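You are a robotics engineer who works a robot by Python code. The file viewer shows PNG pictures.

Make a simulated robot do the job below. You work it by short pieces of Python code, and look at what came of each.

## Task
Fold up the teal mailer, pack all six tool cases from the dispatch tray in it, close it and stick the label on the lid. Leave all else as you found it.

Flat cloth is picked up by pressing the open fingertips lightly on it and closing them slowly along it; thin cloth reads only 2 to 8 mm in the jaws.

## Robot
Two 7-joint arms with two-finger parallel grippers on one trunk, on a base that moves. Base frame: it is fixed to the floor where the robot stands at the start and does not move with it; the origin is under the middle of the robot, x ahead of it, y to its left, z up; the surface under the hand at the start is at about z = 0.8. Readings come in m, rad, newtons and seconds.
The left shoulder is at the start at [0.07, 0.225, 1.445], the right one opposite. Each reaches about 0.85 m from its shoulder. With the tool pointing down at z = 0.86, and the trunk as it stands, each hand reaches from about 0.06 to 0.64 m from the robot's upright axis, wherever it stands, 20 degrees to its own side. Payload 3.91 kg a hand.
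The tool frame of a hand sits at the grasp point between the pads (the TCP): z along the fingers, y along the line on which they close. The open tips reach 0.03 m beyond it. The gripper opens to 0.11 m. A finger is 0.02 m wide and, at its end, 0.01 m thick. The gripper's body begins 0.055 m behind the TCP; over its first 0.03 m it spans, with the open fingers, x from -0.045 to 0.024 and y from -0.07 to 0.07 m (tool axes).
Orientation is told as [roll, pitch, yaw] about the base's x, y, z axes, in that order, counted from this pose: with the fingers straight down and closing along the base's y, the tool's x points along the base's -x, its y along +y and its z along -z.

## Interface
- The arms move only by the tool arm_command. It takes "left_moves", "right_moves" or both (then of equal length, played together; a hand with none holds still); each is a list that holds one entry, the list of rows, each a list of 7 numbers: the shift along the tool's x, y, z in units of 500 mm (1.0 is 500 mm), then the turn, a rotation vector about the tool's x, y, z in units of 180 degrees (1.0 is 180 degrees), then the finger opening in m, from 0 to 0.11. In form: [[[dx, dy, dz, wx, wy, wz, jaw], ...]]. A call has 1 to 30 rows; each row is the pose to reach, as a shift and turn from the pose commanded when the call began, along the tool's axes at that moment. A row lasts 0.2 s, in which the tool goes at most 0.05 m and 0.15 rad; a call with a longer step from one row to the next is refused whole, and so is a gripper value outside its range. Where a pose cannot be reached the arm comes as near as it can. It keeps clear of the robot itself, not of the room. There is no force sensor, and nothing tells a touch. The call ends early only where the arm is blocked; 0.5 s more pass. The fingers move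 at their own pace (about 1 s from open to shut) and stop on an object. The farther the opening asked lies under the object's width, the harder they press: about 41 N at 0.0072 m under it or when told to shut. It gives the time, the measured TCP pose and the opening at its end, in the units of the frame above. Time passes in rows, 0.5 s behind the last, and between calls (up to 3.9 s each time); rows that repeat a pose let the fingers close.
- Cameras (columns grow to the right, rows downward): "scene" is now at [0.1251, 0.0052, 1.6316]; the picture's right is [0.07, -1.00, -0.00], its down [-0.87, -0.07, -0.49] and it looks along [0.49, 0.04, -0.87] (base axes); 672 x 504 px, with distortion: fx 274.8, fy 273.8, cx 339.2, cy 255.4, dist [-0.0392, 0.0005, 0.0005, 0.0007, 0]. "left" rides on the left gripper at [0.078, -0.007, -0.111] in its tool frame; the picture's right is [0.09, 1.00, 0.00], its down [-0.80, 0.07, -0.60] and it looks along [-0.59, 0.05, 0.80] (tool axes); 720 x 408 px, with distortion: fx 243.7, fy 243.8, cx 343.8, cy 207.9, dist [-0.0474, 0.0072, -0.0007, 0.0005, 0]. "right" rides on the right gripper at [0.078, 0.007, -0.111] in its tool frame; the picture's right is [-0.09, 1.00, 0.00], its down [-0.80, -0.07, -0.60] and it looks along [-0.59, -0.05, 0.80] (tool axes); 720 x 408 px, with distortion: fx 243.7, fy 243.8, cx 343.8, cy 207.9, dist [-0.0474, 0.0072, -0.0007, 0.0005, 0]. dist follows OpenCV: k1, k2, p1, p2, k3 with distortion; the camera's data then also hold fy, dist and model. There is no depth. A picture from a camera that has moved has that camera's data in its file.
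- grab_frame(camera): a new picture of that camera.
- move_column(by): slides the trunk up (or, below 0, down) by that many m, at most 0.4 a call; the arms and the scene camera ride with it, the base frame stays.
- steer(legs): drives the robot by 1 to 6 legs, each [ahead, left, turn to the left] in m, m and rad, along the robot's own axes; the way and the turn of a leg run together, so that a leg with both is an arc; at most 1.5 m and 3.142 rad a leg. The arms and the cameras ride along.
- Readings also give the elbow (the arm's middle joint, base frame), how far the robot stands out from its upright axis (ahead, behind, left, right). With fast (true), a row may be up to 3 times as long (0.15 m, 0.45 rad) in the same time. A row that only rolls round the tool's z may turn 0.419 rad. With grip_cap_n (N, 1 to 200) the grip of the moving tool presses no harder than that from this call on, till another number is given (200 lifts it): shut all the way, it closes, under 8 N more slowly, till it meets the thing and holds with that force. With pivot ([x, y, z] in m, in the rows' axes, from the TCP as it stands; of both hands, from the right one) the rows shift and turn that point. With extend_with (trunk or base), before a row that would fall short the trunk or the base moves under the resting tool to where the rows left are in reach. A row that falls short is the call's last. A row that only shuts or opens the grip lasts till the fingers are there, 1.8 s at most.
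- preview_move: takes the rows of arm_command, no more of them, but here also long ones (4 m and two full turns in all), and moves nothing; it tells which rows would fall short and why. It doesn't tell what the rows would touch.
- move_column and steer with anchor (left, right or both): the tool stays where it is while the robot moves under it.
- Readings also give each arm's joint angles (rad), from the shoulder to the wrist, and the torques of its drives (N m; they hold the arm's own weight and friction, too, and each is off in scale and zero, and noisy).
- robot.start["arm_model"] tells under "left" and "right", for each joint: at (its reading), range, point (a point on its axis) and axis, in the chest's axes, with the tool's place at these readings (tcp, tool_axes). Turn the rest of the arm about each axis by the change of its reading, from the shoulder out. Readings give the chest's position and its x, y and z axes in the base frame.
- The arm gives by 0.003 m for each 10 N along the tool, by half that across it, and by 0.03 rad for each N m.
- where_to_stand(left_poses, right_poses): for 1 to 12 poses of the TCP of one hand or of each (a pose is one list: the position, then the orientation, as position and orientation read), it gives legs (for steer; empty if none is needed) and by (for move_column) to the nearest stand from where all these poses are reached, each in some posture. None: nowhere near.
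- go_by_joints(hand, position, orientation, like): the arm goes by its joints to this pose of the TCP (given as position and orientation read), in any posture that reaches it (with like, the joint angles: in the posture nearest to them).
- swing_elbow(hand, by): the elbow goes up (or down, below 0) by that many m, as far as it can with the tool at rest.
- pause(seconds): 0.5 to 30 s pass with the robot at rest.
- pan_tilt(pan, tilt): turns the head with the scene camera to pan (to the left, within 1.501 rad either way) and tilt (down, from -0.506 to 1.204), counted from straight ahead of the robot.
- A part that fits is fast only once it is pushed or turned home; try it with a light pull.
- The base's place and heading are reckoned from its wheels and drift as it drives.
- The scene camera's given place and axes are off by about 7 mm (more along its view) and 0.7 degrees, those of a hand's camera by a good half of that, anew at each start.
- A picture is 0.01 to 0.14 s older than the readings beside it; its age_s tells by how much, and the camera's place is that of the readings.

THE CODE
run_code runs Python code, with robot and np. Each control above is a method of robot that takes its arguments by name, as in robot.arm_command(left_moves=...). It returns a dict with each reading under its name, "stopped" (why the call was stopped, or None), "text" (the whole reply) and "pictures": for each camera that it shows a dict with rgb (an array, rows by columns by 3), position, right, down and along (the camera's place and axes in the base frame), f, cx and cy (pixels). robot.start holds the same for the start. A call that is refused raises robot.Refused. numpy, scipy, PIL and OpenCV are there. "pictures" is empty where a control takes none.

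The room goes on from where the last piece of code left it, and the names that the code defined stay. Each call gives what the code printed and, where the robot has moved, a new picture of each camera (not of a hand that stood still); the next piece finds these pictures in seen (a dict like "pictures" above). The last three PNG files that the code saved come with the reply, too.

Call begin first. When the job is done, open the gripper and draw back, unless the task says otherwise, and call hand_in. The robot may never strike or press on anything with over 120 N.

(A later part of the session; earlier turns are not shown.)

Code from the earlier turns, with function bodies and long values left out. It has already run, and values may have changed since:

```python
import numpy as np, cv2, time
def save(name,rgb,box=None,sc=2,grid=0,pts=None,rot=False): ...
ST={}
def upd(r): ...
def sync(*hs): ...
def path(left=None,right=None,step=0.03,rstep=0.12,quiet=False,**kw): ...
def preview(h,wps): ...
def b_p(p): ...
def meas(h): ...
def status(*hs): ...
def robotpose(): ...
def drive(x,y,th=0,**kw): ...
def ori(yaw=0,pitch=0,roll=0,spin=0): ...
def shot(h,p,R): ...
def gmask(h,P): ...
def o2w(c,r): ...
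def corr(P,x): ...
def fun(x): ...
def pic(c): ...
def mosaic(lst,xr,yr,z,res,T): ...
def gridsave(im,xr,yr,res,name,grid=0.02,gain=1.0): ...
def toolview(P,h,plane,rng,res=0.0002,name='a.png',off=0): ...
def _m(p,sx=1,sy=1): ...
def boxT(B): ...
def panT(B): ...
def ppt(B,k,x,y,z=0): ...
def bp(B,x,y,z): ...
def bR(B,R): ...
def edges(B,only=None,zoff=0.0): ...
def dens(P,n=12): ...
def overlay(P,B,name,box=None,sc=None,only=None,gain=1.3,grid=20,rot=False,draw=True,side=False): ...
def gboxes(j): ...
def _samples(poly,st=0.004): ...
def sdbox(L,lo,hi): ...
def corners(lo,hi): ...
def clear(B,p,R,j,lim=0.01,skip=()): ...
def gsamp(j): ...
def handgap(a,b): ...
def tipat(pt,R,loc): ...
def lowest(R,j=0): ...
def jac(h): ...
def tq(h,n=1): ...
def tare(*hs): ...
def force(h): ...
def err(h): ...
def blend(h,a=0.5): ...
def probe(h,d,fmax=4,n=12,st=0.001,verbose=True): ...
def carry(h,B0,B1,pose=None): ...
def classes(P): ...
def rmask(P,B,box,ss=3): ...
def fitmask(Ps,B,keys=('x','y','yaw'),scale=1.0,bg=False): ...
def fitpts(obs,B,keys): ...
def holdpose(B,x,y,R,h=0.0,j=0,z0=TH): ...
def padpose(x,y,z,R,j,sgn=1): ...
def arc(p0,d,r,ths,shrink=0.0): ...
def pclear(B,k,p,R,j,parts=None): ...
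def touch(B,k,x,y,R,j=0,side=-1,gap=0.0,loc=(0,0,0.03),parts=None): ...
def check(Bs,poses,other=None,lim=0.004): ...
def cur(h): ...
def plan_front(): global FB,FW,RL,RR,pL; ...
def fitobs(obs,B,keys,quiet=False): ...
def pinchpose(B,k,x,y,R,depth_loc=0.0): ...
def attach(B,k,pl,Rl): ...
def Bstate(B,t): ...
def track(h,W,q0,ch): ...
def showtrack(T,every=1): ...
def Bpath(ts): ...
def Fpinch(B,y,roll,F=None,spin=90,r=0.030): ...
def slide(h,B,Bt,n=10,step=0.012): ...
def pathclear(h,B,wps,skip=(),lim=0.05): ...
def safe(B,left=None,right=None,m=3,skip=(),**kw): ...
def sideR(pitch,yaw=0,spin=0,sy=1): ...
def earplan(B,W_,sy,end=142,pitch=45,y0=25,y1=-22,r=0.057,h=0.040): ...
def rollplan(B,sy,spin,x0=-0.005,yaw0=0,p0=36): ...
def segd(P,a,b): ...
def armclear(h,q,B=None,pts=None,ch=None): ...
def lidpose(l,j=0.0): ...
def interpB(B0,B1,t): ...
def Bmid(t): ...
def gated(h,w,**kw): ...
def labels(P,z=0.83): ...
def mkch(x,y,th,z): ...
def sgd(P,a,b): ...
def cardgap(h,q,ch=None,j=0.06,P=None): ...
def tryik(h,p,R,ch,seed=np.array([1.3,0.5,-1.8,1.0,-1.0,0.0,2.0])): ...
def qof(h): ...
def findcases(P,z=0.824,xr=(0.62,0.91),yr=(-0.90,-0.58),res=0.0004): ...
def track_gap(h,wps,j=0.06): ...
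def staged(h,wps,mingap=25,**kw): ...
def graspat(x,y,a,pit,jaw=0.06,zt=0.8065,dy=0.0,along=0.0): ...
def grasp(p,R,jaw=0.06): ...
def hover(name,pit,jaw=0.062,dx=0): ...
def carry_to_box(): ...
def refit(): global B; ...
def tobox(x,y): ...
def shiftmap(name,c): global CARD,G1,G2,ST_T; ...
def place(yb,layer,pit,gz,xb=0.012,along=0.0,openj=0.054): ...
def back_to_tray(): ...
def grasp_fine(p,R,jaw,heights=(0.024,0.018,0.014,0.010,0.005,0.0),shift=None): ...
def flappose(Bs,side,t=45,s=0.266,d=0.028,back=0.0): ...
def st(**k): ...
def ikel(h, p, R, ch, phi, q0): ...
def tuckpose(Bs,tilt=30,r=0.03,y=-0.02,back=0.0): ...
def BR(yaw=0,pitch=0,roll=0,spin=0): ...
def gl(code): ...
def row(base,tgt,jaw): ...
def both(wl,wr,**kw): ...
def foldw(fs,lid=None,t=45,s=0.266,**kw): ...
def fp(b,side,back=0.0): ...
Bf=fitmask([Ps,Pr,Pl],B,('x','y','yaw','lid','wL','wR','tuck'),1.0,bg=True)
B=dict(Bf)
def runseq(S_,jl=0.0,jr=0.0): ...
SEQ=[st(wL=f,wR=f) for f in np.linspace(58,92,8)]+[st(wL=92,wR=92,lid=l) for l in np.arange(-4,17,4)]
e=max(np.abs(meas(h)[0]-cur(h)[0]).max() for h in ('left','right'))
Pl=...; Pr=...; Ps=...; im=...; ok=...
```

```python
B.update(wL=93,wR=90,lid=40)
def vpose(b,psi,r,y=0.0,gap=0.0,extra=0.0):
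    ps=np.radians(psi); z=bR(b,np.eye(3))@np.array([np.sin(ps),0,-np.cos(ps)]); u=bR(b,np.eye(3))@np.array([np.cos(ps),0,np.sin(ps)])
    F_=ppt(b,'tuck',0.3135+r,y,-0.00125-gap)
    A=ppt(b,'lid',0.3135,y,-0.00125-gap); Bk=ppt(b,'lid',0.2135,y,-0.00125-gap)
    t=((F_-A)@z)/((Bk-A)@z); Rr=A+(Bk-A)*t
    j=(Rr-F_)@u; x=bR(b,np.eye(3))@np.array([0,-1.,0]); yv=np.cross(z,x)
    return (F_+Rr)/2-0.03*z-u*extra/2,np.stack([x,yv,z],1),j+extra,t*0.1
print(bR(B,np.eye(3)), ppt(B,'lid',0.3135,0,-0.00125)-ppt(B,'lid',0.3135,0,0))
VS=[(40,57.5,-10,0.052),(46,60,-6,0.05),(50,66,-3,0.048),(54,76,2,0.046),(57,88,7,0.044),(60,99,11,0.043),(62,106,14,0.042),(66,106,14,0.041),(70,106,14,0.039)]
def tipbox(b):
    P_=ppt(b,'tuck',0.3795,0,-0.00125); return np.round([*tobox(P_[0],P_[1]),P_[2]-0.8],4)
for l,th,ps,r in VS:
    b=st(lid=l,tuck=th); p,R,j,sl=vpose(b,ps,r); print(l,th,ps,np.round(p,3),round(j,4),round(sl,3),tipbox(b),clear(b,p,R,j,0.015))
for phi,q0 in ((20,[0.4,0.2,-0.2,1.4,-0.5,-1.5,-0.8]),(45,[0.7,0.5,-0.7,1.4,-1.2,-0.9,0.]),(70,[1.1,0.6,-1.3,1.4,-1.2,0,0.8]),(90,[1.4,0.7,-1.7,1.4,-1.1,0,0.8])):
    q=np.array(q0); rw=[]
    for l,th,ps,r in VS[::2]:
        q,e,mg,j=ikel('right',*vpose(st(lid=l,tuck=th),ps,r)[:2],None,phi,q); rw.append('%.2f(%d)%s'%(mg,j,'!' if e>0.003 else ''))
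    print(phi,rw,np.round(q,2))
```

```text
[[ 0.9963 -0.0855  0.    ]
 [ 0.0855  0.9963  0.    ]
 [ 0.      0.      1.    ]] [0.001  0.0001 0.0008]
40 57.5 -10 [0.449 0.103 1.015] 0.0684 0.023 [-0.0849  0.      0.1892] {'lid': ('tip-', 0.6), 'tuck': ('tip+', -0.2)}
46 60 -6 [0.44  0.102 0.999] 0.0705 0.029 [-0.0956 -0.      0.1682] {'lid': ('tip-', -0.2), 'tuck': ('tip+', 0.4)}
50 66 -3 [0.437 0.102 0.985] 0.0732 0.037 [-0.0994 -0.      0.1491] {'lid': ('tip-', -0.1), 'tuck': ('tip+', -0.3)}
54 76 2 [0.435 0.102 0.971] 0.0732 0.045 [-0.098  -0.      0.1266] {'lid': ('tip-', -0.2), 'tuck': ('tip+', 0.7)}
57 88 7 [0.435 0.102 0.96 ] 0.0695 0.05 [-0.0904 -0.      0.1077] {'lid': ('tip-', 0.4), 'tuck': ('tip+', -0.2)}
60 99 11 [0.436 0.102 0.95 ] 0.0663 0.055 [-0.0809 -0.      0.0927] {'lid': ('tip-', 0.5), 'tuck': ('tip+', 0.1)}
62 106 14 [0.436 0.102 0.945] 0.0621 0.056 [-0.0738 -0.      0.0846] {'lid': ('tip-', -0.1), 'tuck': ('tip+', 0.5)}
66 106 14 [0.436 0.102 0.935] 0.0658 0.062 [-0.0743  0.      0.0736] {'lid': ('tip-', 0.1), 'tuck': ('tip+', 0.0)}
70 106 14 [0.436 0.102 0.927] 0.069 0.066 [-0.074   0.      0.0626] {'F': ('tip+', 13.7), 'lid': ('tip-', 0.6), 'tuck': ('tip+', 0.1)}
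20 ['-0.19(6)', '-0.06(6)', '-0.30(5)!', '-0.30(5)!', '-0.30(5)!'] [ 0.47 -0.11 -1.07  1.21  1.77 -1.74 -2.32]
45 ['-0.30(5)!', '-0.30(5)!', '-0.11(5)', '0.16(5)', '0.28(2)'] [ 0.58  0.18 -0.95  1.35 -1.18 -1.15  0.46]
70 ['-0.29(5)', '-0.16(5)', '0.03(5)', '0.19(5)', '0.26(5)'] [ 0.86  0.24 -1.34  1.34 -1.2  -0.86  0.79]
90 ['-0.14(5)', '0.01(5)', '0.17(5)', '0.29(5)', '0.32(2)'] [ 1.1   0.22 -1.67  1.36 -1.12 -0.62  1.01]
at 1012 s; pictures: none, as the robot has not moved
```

```python
def vpose(b,psi,r,y=0.0,gap=0.0,extra=0.0,rho=20):
    M=bR(b,np.eye(3)); ps=np.radians(psi); z0=M@np.array([np.sin(ps),0,-np.cos(ps)]); u=M@np.array([np.cos(ps),0,np.sin(ps)]); ey=M[:,1]
    F_=ppt(b,'tuck',0.3135+r,y,-0.00125-gap)
    A=ppt(b,'lid',0.3135,y,-0.00125-gap); Bk=ppt(b,'lid',0.2135,y,-0.00125-gap)
    t=((F_-A)@z0)/((Bk-A)@z0); Rr=A+(Bk-A)*t
    j=(Rr-F_)@u; ro=np.radians(rho); z=z0*np.cos(ro)+ey*np.sin(ro); x=-ey*np.cos(ro)+z0*np.sin(ro); yv=np.cross(z,x)
    return (F_+Rr)/2-0.03*z-(0.009*x if rho>0 else 0)-u*extra/2,np.stack([x,yv,z],1),j+extra,t*0.1
for phi,q0 in ((45,[0.7,0.5,-0.7,1.4,-1.2,-0.9,0.]),(70,[1.1,0.6,-1.3,1.4,-1.2,0,0.8]),(90,[1.4,0.7,-1.7,1.4,-1.1,0,0.8])):
    q=np.array(q0); rw=[]
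    for l,th,ps,r in VS[::2]:
        q,e,mg,j=ikel('right',*vpose(st(lid=l,tuck=th),ps,r)[:2],None,phi,q); rw.append('%.2f(%d)%s'%(mg,j,'!' if e>0.003 else ''))
    print(phi,rw,np.round(q,2))
b=st(wR=92.5); p0,Rr0=cur('right')[:2]; M=bR(B,np.eye(3))
pb=p0-Rr0[:,2]*0.055
wr=[(pb,Rr0,0.022),(pb+M@np.array([0.0,-0.07,0.02]),BR(10,78),0.022),(bp(B,-0.06,-0.20,0.21),BR(30,45),0.04)]
print(pathclear('right',b,wr)); print(preview('right',wr))
```

```text
45 ['-0.26(5)', '-0.09(5)', '0.18(5)', '0.42(5)', '0.46(2)'] [ 0.47  0.36 -0.86  1.49 -0.97 -0.78  0.2 ]
70 ['-0.04(5)', '0.13(5)', '0.36(5)', '0.55(5)', '0.58(2)'] [ 0.79  0.48 -1.31  1.51 -0.86 -0.54  0.51]
90 ['0.17(5)', '0.34(5)', '0.55(5)', '0.59(2)', '0.58(2)'] [ 1.08  0.47 -1.71  1.54 -0.72 -0.38  0.76]
[(-1.5, 'wR', 'tip+'), (16.4, 'wR', 'tip+'), (40.1, 'tuck', 'tip+')]
every row is in reach
at 1012 s; pictures: scene
```

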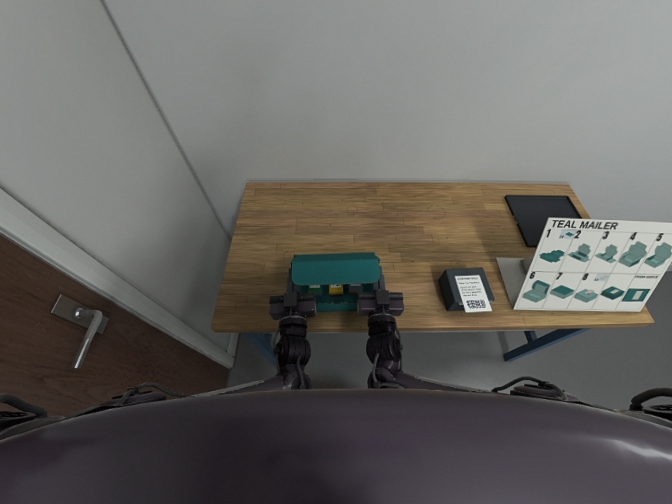

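```python
ok=path(right=[(p0,Rr0,0.022)]*3,quiet=True); status()
Pr=pic('right'); save('a.png',np.clip(Pr['rgb']*1.6,0,255).astype(np.uint8),box=(200,0,500,240),sc=3)
ok=ok and gated('right',wr[:1],step=0.01) and gated('right',wr[1:],step=0.015,rstep=0.07); status(); print(ST['right_elbow'])
Ps=pic('scene');Pl=pic('left');Pr=pic('right')
overlay(Pr,B,'b.png',box=(320,0,720,260)); overlay(Ps,B,'c.png',box=(250,200,430,340))
```

```text
l p [0.4303 0.2133 0.945 ] z [ 0.99  0.13 -0.  ] x [ 0.   -0.03 -1.  ] jaw 0.002 err [ 0.1 -0.3  1.6] [ 0.3 -0.5  0. ] q [ 0.17  0.36 -1.39  1.26  1.35 -0.11  0.69]
r p [ 0.4496 -0.0089  0.944 ] z [ 1.    0.05 -0.01] x [-0.01  0.03 -1.  ] jaw 0.0222 err [0.2 0.8 0.6] [ 0.2 -0.1 -0.3] q [ 0.18  0.38 -1.4   1.27  1.29 -0.1   0.7 ]
l p [0.4302 0.2134 0.9448] z [0.99 0.13 0.  ] x [ 0.   -0.03 -1.  ] jaw 0.002 err [-0.  -0.2  1.4] [ 0.4 -0.5  0. ] q [ 0.16  0.36 -1.39  1.25  1.35 -0.11  0.69]
r p [ 0.438  -0.0961  1.009 ] z [ 0.59  0.4  -0.7 ] x [-0.58 -0.4  -0.71] jaw 0.04 err [-0.8  2.4 -1. ] [-0.  -0.3 -0.3] q [ 0.31  1.23 -0.99  2.07 -0.23 -0.42  1.14]
[0.0723, -0.4324, 1.2948]
at 1020 s; pictures: scene, right, left, a.png, b.png, c.png
```

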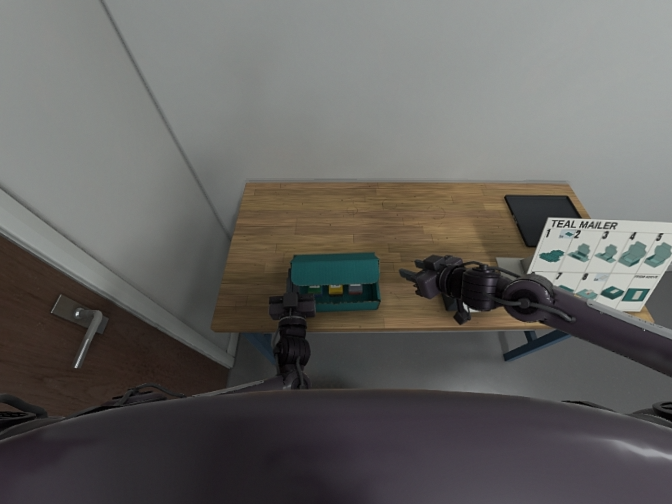

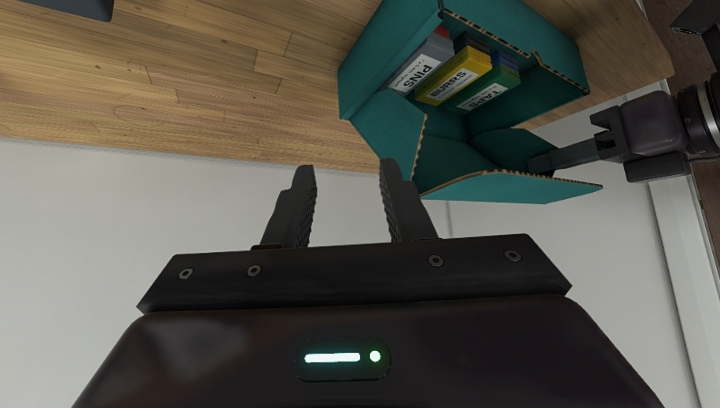

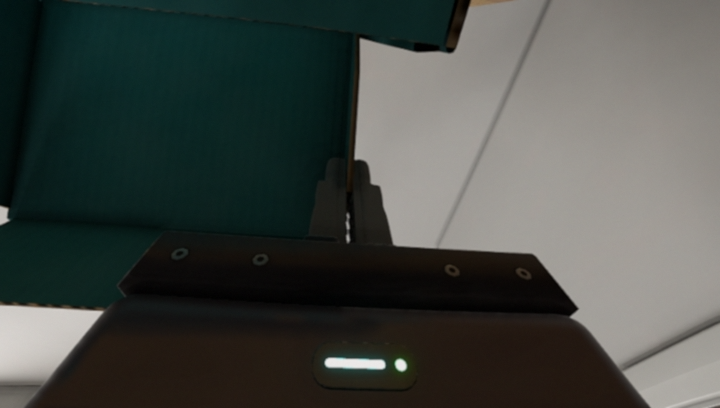

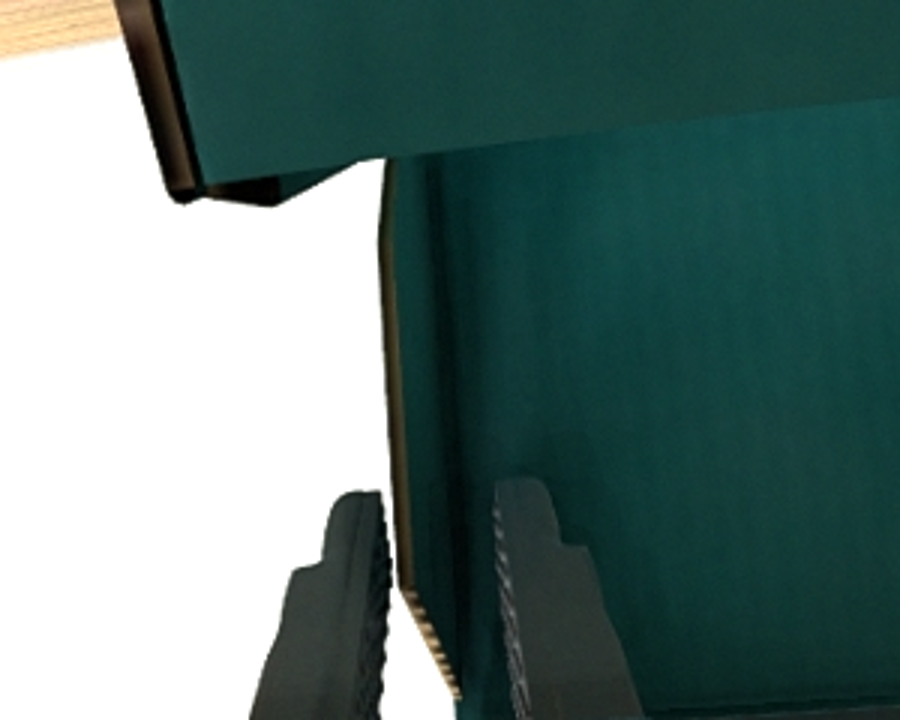

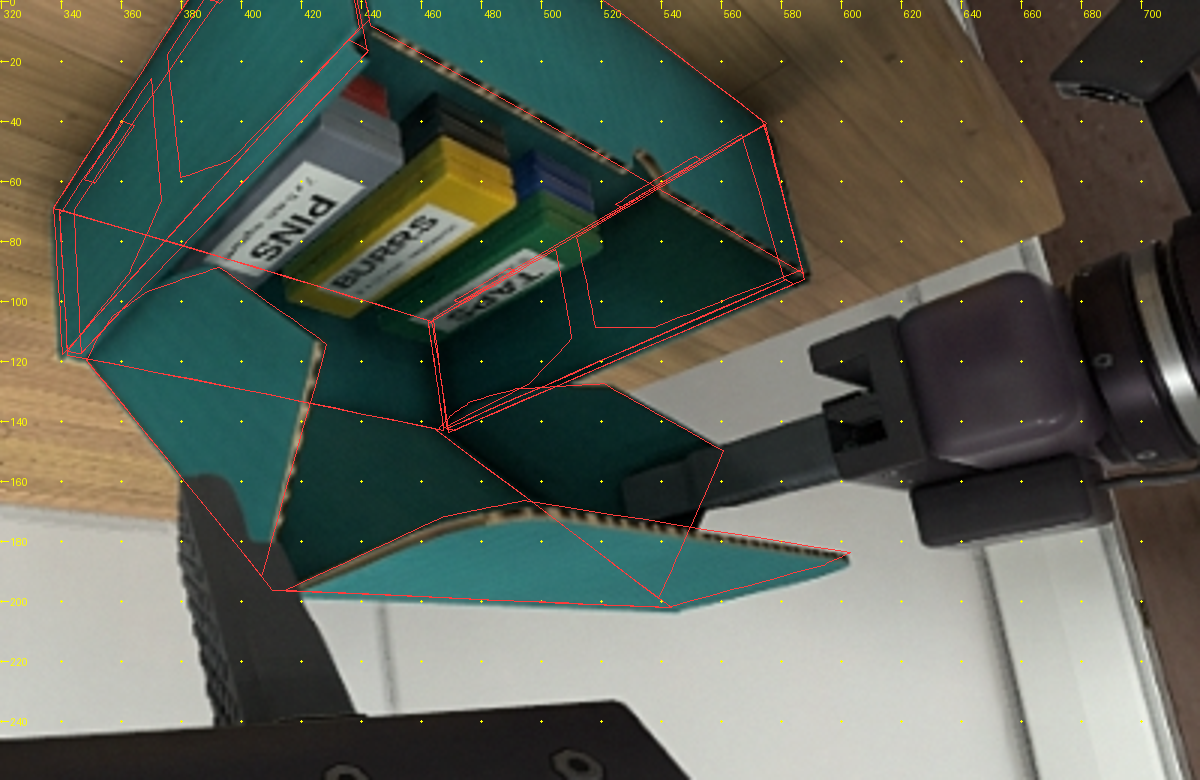

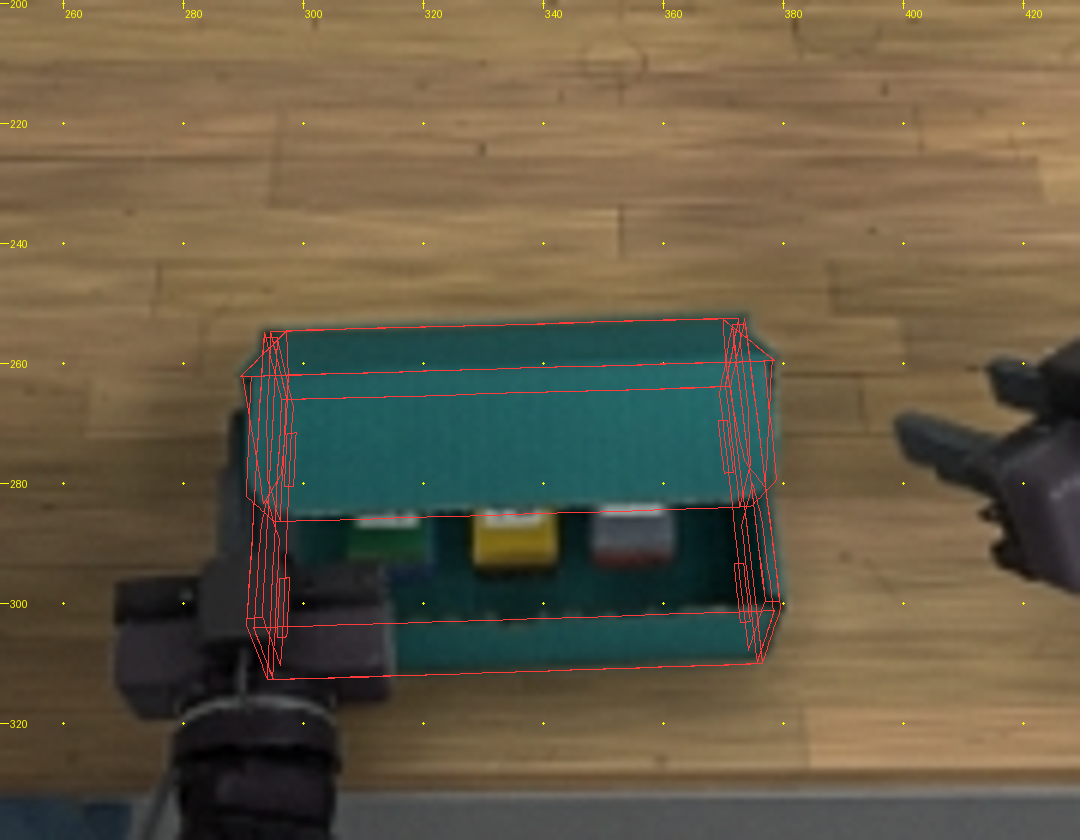

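```python
B.update(wR=86,tuck=56)
pv_,Rv_,jv,_=vpose(B,-8,0.052,gap=0.001); print(jv)
wr=[(bp(B,-0.05,-0.14,0.275),BR(65,30),0.06),(pv_+np.array([0,0,0.045]),Rv_,jv)]
print(pathclear('right',B,wr)); print(preview('right',wr+[(pv_,Rv_,jv)]))
print(handgap((pv_,Rv_,jv),cur('left')[:2]+(0.002,)))
r=robot.swing_elbow(hand='right',by=0.07); upd(r); sync('right'); print(ST['right_elbow'],qof('right'))
print(preview('right',wr+[(pv_,Rv_,jv)]+[vpose(st(lid=l,tuck=th),ps,r)[:3] for l,th,ps,r in VS[1:]]))
ok=gated('right',wr,step=0.02,rstep=0.08); status()
Ps=pic('scene');Pl=pic('left');Pr=pic('right')
Bf=fitmask([Ps,Pr,Pl],B,('x','y','yaw','lid','tuck'),1.0,bg=True)
overlay(Pr,Bf,'b.png',box=(160,0,560,260))
```

```text
0.06525973671592433
[(30.2, 'tuck', 'tip+'), (33.2, 'lid', 'tip-')]
every row is in reach
44.6
[0.1334, -0.4346, 1.3621] [ 1.283  1.236 -2.094  2.072 -0.002 -0.408  1.342]
every row is in reach
l p [0.4295 0.2131 0.9441] z [0.99 0.12 0.  ] x [ 0.01 -0.03 -1.  ] jaw 0.002 err [-0.7 -0.5  0.7] [ 0.4 -0.6 -0.1] q [ 0.15  0.35 -1.38  1.26  1.35 -0.1   0.69]
r p [0.4479 0.0992 1.0658] z [-0.16  0.33 -0.93] x [ 0.03 -0.94 -0.34] jaw 0.0649 err [ 0.7 -1.9  1.1] [-0.1  0.1 -0.1] q [ 1.66  0.36 -2.    1.54 -0.9   0.35  1.24]
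fit {'x': 0.4823, 'y': 0.1066, 'yaw': 5.0911, 'lid': 40.9406, 'tuck': 56.4752} 7429
at 1027 s; pictures: scene, right, left, b.png
```

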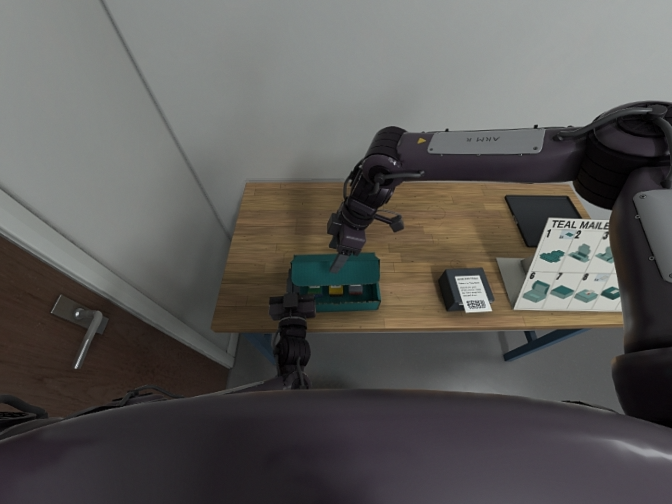

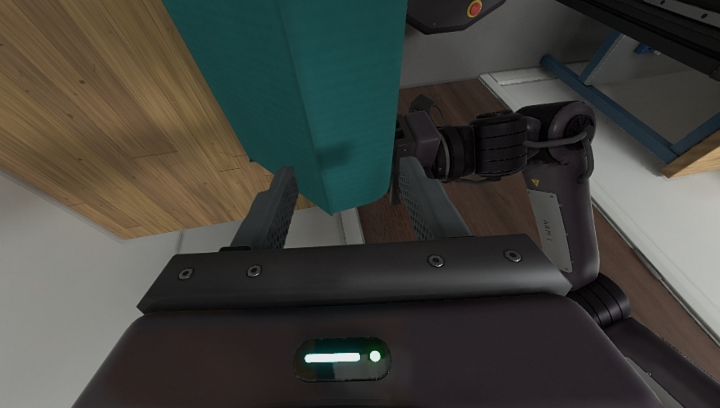

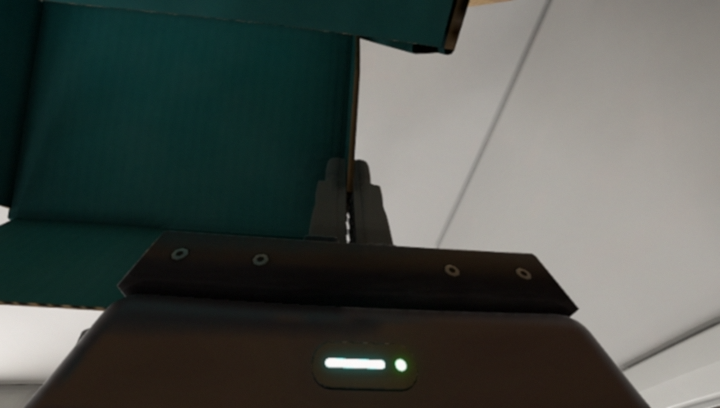

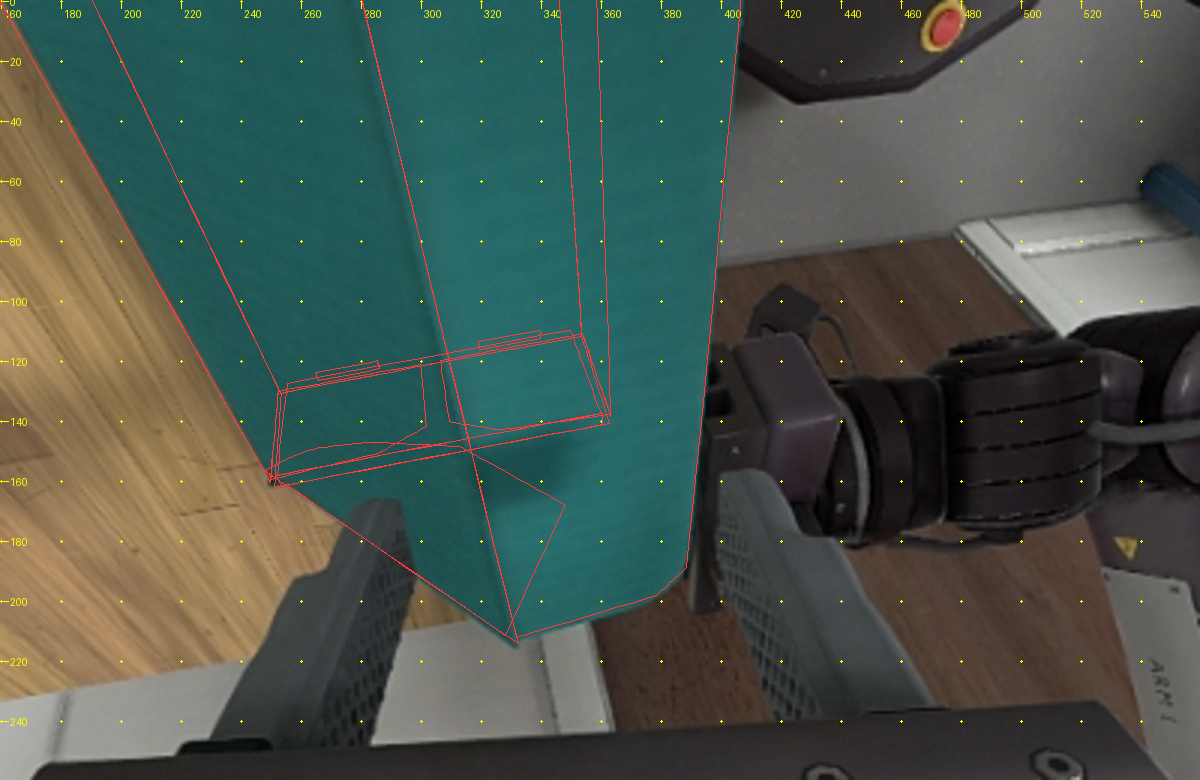

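```python
B=dict(Bf); B.update(lid=40.5,tuck=56)
pv_,Rv_,jv,sl=vpose(B,-10,0.053,gap=0.0); print(jv,sl,clear(B,pv_,Rv_,jv,0.01))
ok=gated('right',[(pv_+[0,0,0.012],Rv_,jv),(pv_,Rv_,jv)],step=0.007); status()
Pr=pic('right'); overlay(Pr,B,'a.png',box=(200,60,500,240))
p0,Rl0=cur('left')[:2]
ok=ok and path(left=[(p0,Rl0,0.022)]*3,quiet=True); status()
Ps=pic('scene');Pl=pic('left');Pr=pic('right')
overlay(Pr,B,'b.png',box=(200,60,500,240)); overlay(Pl,B,'c.png',box=(100,0,500,240),gain=2)
```

```text
0.06919199228815597 0.022318664211717673 {'lid': ('tip-', 0.6), 'tuck': ('tip+', 0.3)}
l p [0.4294 0.2132 0.9439] z [0.99 0.12 0.  ] x [ 0.01 -0.03 -1.  ] jaw 0.002 err [-0.8 -0.4  0.5] [ 0.4 -0.7 -0.4] q [ 0.15  0.35 -1.38  1.25  1.35 -0.1   0.69]
r p [0.4495 0.0999 1.0157] z [-0.19  0.33 -0.93] x [ 0.03 -0.94 -0.34] jaw 0.0692 err [ 0.6 -1.9  0.1] [ 0.1 -0.2  0.2] q [ 1.56  0.3  -2.03  1.42 -0.86  0.36  1.18]
l p [0.4301 0.2136 0.9452] z [ 0.99  0.13 -0.01] x [-0.   -0.03 -1.  ] jaw 0.0221 err [-0.1 -0.   1.8] [ 0.1 -0.1  0.1] q [ 0.15  0.35 -1.37  1.26  1.34 -0.11  0.68]
r p [0.45   0.1003 1.0153] z [-0.19  0.33 -0.93] x [ 0.03 -0.94 -0.34] jaw 0.0691 err [ 1.1 -1.5 -0.3] [ 0.1 -0.2  0.2] q [ 1.56  0.3  -2.03  1.42 -0.86  0.36  1.18]
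at 1030 s; pictures: scene, right, left, a.png, b.png, c.png
```

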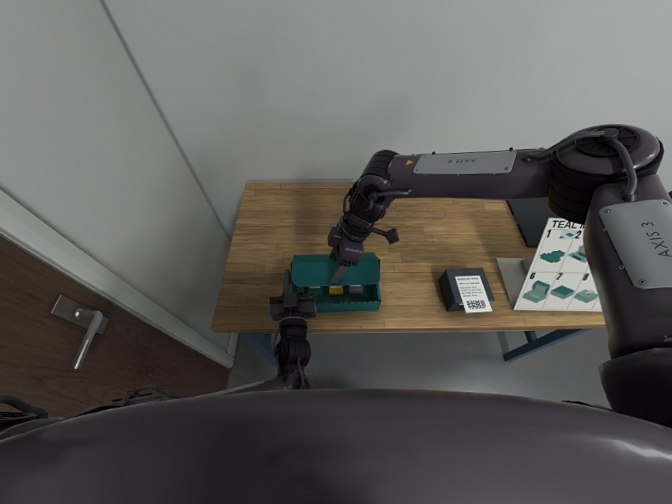

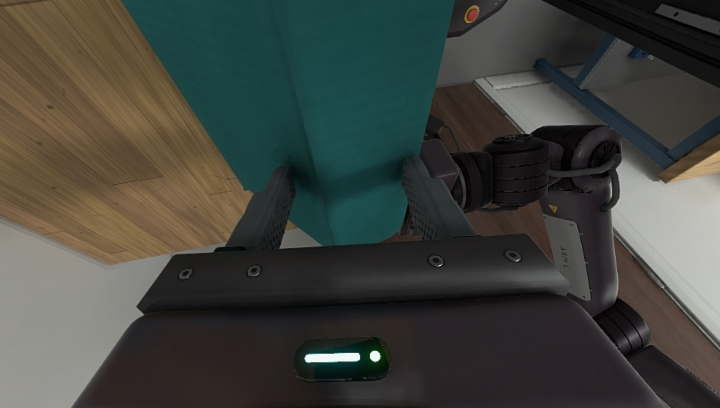

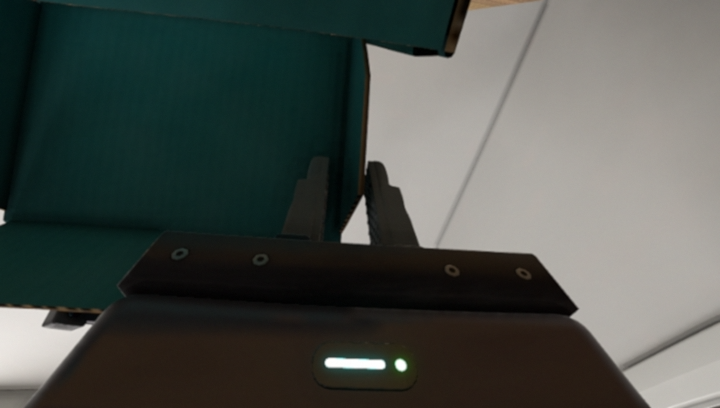

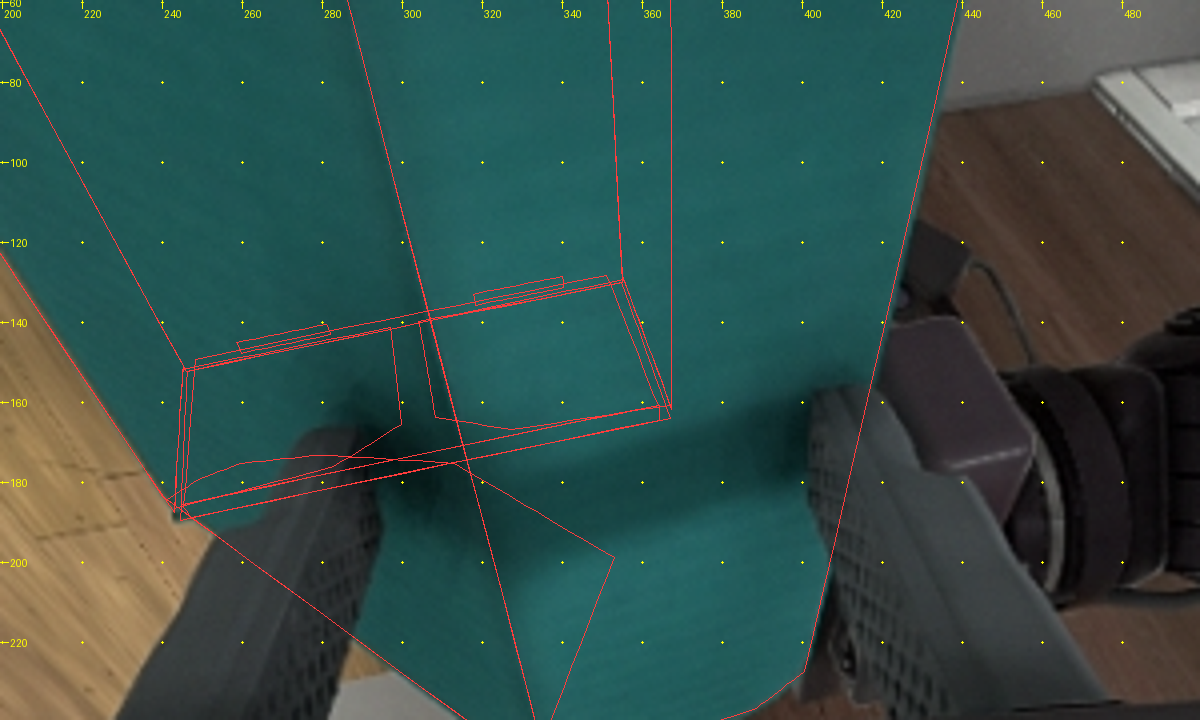

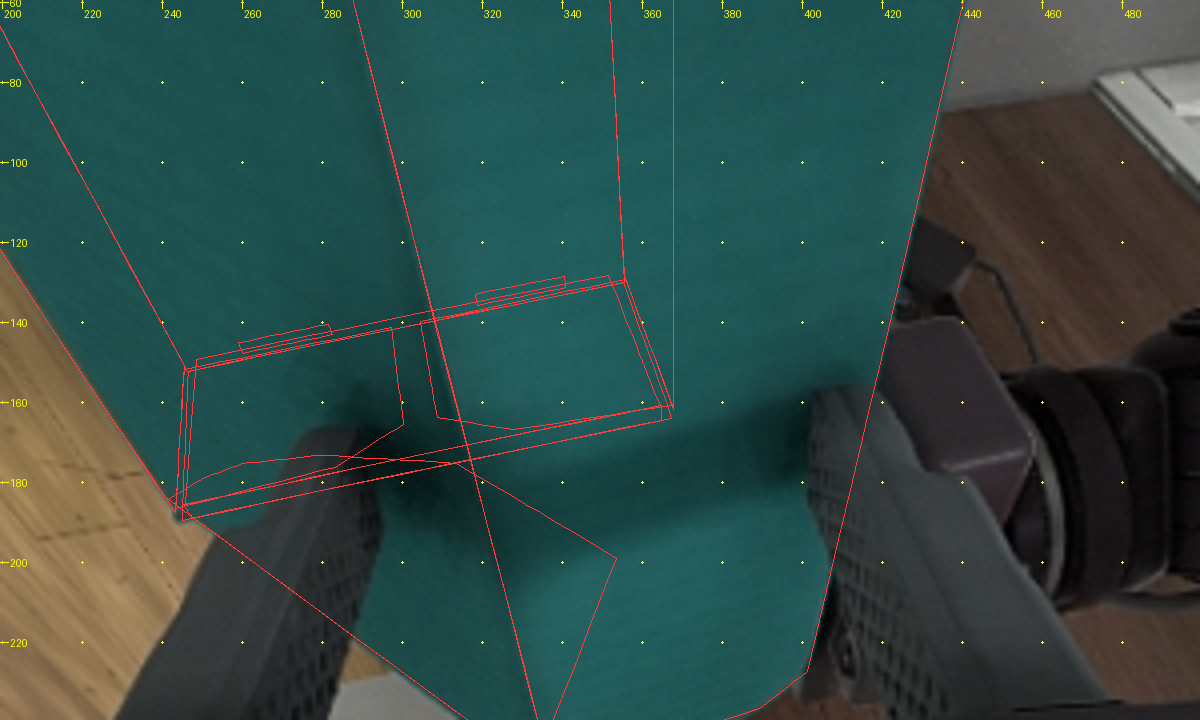

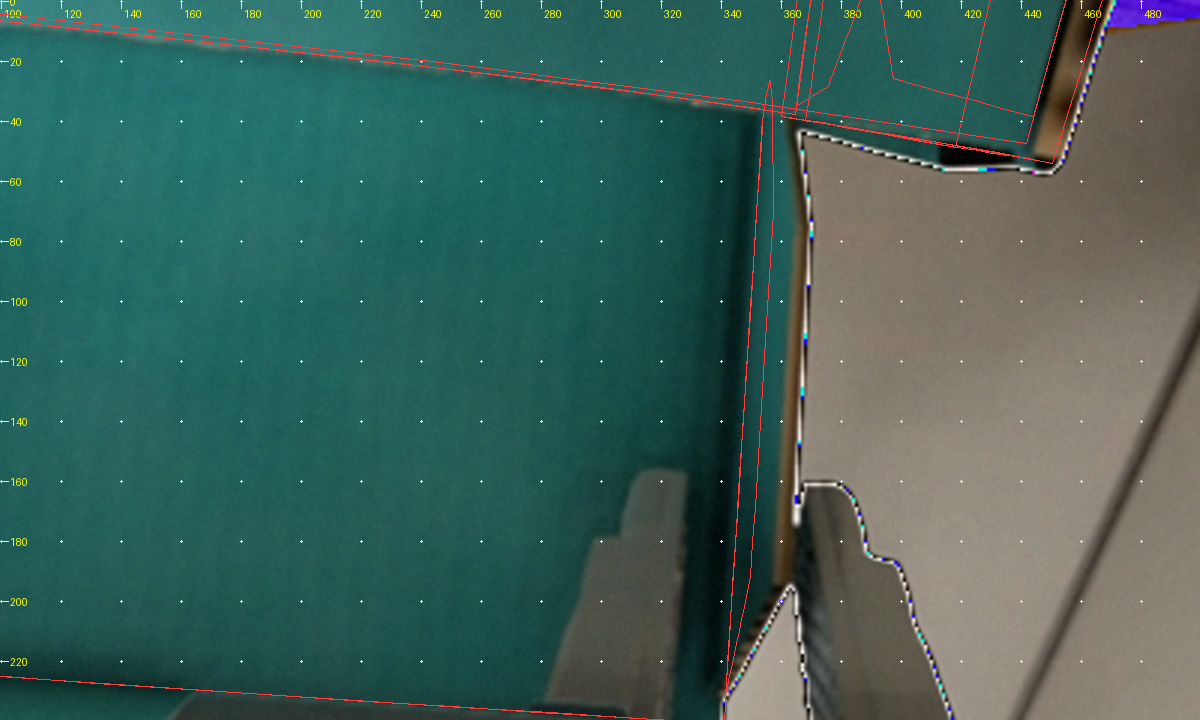

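```python
B.update(wL=86)
p0,Rl0=cur('left')[:2]; M=bR(B,np.eye(3))
p1=p0+M@np.array([0,0.004,0]); pb=p1-Rl0[:,2]*0.055
wl=[(p1,Rl0,0.028),(p1,Rl0,0.028),(pb,Rl0,0.028),(pb+M@np.array([0.0,0.06,0.02]),BR(-10,78),0.028),(bp(B,-0.10,0.18,0.17),BR(-40,50),0.06),(bp(B,-0.10,0.175,0.145),BR(-70,32),0.10)]
print(pathclear('left',B,wl)); print(preview('left',wl)); showtrack(track('left',wl,qof('left'),None))
print([handgap(w_,cur('right')[:2]+(0.069,)) for w_ in wl])
```

```text
[(5.3, 'wL', 'fin+'), (8.3, 'wL', 'fin+'), (8.3, 'wL', 'fin+'), (17.5, 'wL', 'tip-'), (28.0, 'tuck', 'tip-'), (45.0, 'wL', 'tip+')]
every row is in reach
   [ 0.15  0.36 -1.37  1.26  1.33 -0.11  0.7 ] 0.0 0.13 [0.07 0.39 1.12]
   [ 0.15  0.36 -1.37  1.26  1.33 -0.11  0.7 ] 0.0 0.13 [0.07 0.39 1.12]
   [ 0.07  0.38 -1.42  1.33  1.44 -0.07  0.65] 0.0 0.03 [0.05 0.4  1.12]
   [ 0.13  0.84 -1.47  1.75  1.15 -0.19  0.68] 0.0 0.32 [0.05 0.51 1.19]
   [ 0.42  1.26 -1.38  2.03  0.11 -0.26  0.95] 0.0 0.48 [0.06 0.58 1.31]
   [ 0.74  1.13 -1.4   1.85 -0.62 -0.11  0.82] 0.0 0.66 [0.12 0.57 1.3 ]
[np.float64(45.5), np.float64(45.5), np.float64(79.8), np.float64(126.6), np.float64(121.6), np.float64(148.2)]
at 1030 s; pictures: scene
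```

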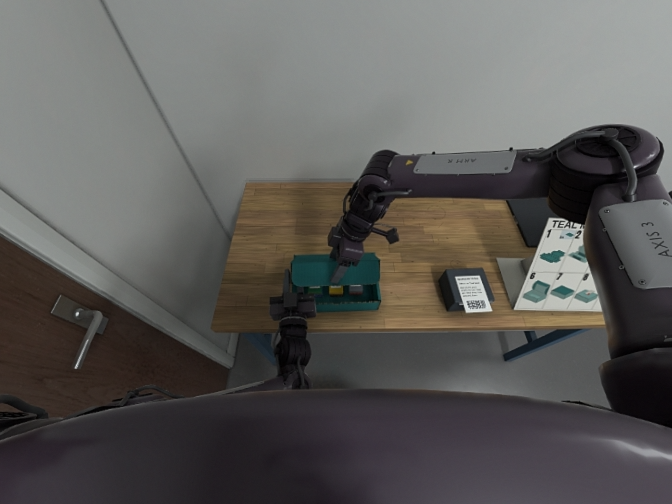

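```python
ok=path(left=wl[:2],quiet=True) and gated('left',wl[2:3],step=0.01) and gated('left',wl[3:],step=0.015,rstep=0.07); status(); print(ST['left_elbow'])
Ps=pic('scene');Pl=pic('left');Pr=pic('right')
Bf=fitmask([Ps,Pr,Pl],B,('x','y','yaw','lid','tuck'),1.0,bg=True)
overlay(Pl,Bf,'b.png',box=(160,0,560,260))
```

```text
l p [0.3661 0.2731 0.9452] z [ 0.22 -0.48 -0.85] x [-0.36  0.77 -0.53] jaw 0.1002 err [-1.1  1.   0.2] [-0.1  0.2  0. ] q [ 0.47  1.1  -1.06  1.86 -0.73 -0.16  0.74]
r p [0.4501 0.1008 1.0156] z [-0.19  0.33 -0.93] x [ 0.03 -0.94 -0.34] jaw 0.0692 err [ 1.1 -1.  -0. ] [ 0.1 -0.2  0.2] q [ 1.56  0.31 -2.03  1.43 -0.86  0.36  1.18]
[0.1534, 0.5508, 1.2723]
fit {'x': 0.4827, 'y': 0.1073, 'yaw': 4.9048, 'lid': 39.8382, 'tuck': 52.1742} 9520
at 1038 s; pictures: scene, left, b.png
```

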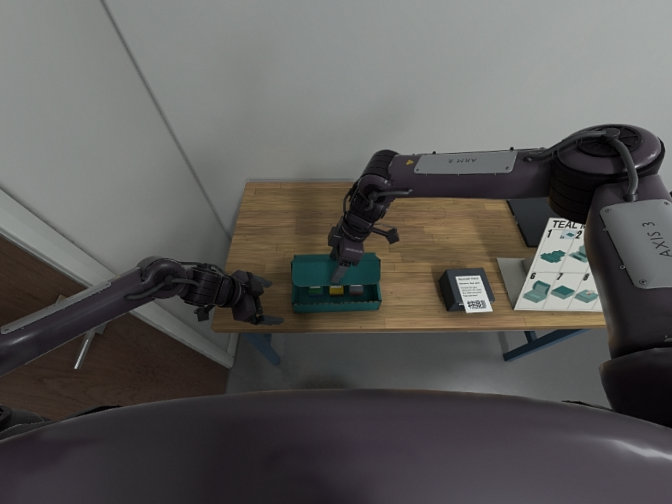

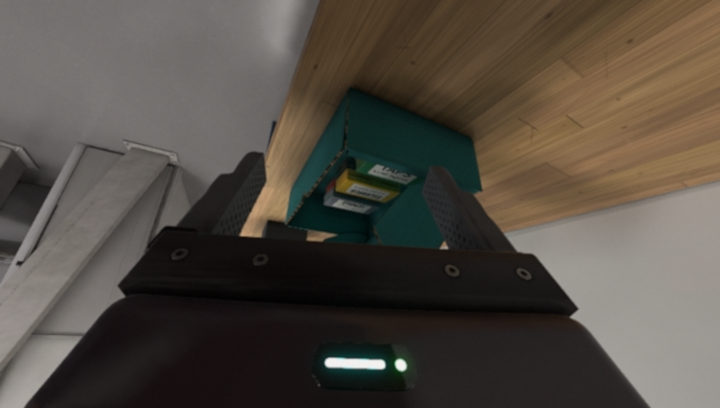

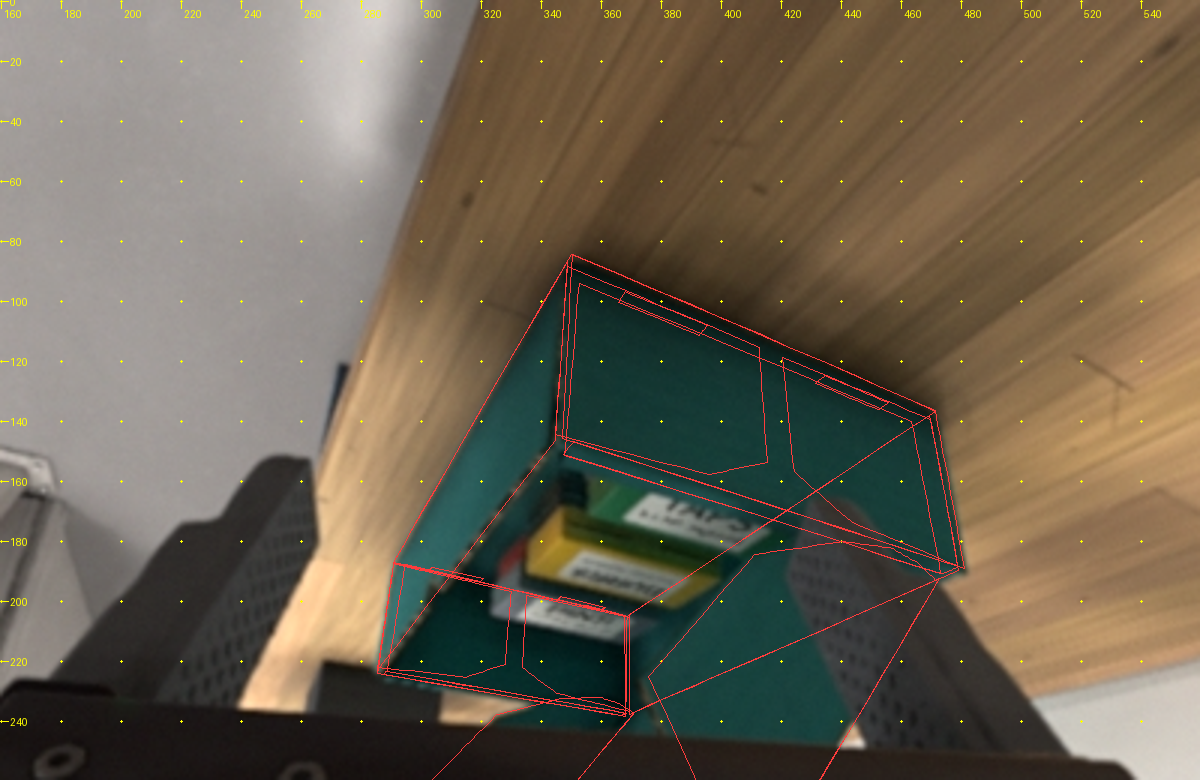

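```python
wl=[(bp(B,-0.09,0.17,0.15),BR(-70,48),0.10)]
print(pathclear('left',B,wl)); showtrack(track('left',wl,qof('left'),None))
ok=gated('left',wl,step=0.015,rstep=0.07); print(ST['left_elbow'])
B.update(x=0.4825,y=0.107,yaw=5.0)
def vrun(S_,sub=2,**kw):
    W_=[vpose(st(lid=l,tuck=th),ps,r)[:3] for l,th,ps,r in S_]
    return gated('right',W_,step=0.005,rstep=0.04,**kw)
def look(b,keys=('x','y','yaw','lid','tuck')):
    global Ps,Pl,Pr
    Ps=pic('scene');Pl=pic('left');Pr=pic('right')
    bf=fitmask([Ps,Pr,Pl],b,keys,1.0,bg=True)
    overlay(Pl,bf,'a.png',box=(240,20,520,240),gain=1.5); overlay(Pr,bf,'b.png',box=(200,0,500,240))
    print('tip',tipbox(bf)); return bf
ok=ok and vrun([(43,57,-8,0.052),(46,60,-6,0.05),(48,63,-4.5,0.049),(50,66,-3,0.048),(52,71,-0.5,0.047),(54,76,2,0.046)]); status()
bf=look(st(lid=54,tuck=76,wL=88,wR=88))
```

```text
[(40.6, 'wL', 'tip+')]
   [ 0.36  1.12 -1.03  1.78 -0.5   0.13  0.63] 0.0 0.74 [0.08 0.57 1.27]
[0.1354, 0.558, 1.2713]
l p [0.3761 0.2673 0.9498] z [ 0.31 -0.67 -0.67] x [-0.29  0.61 -0.74] jaw 0.1002 err [-1.5 -0.6 -0.2] [0.2 0.2 0.1] q [ 0.37  1.14 -1.05  1.8  -0.48  0.12  0.64]
r p [0.436  0.1005 0.9724] z [ 0.    0.34 -0.94] x [ 0.09 -0.94 -0.34] jaw 0.0736 err [ 0.2 -0.6  0.5] [-0.1  0.1 -0.1] q [ 1.5   0.35 -2.1   1.56 -0.68  0.04  1.18]
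fit {'x': 0.4818, 'y': 0.1101, 'yaw': 5.1641, 'lid': 53.2635, 'tuck': 72.3408} 7625
tip [-0.1001  0.0029  0.1324]
at 1042 s; pictures: scene, right, left, a.png, b.png
```

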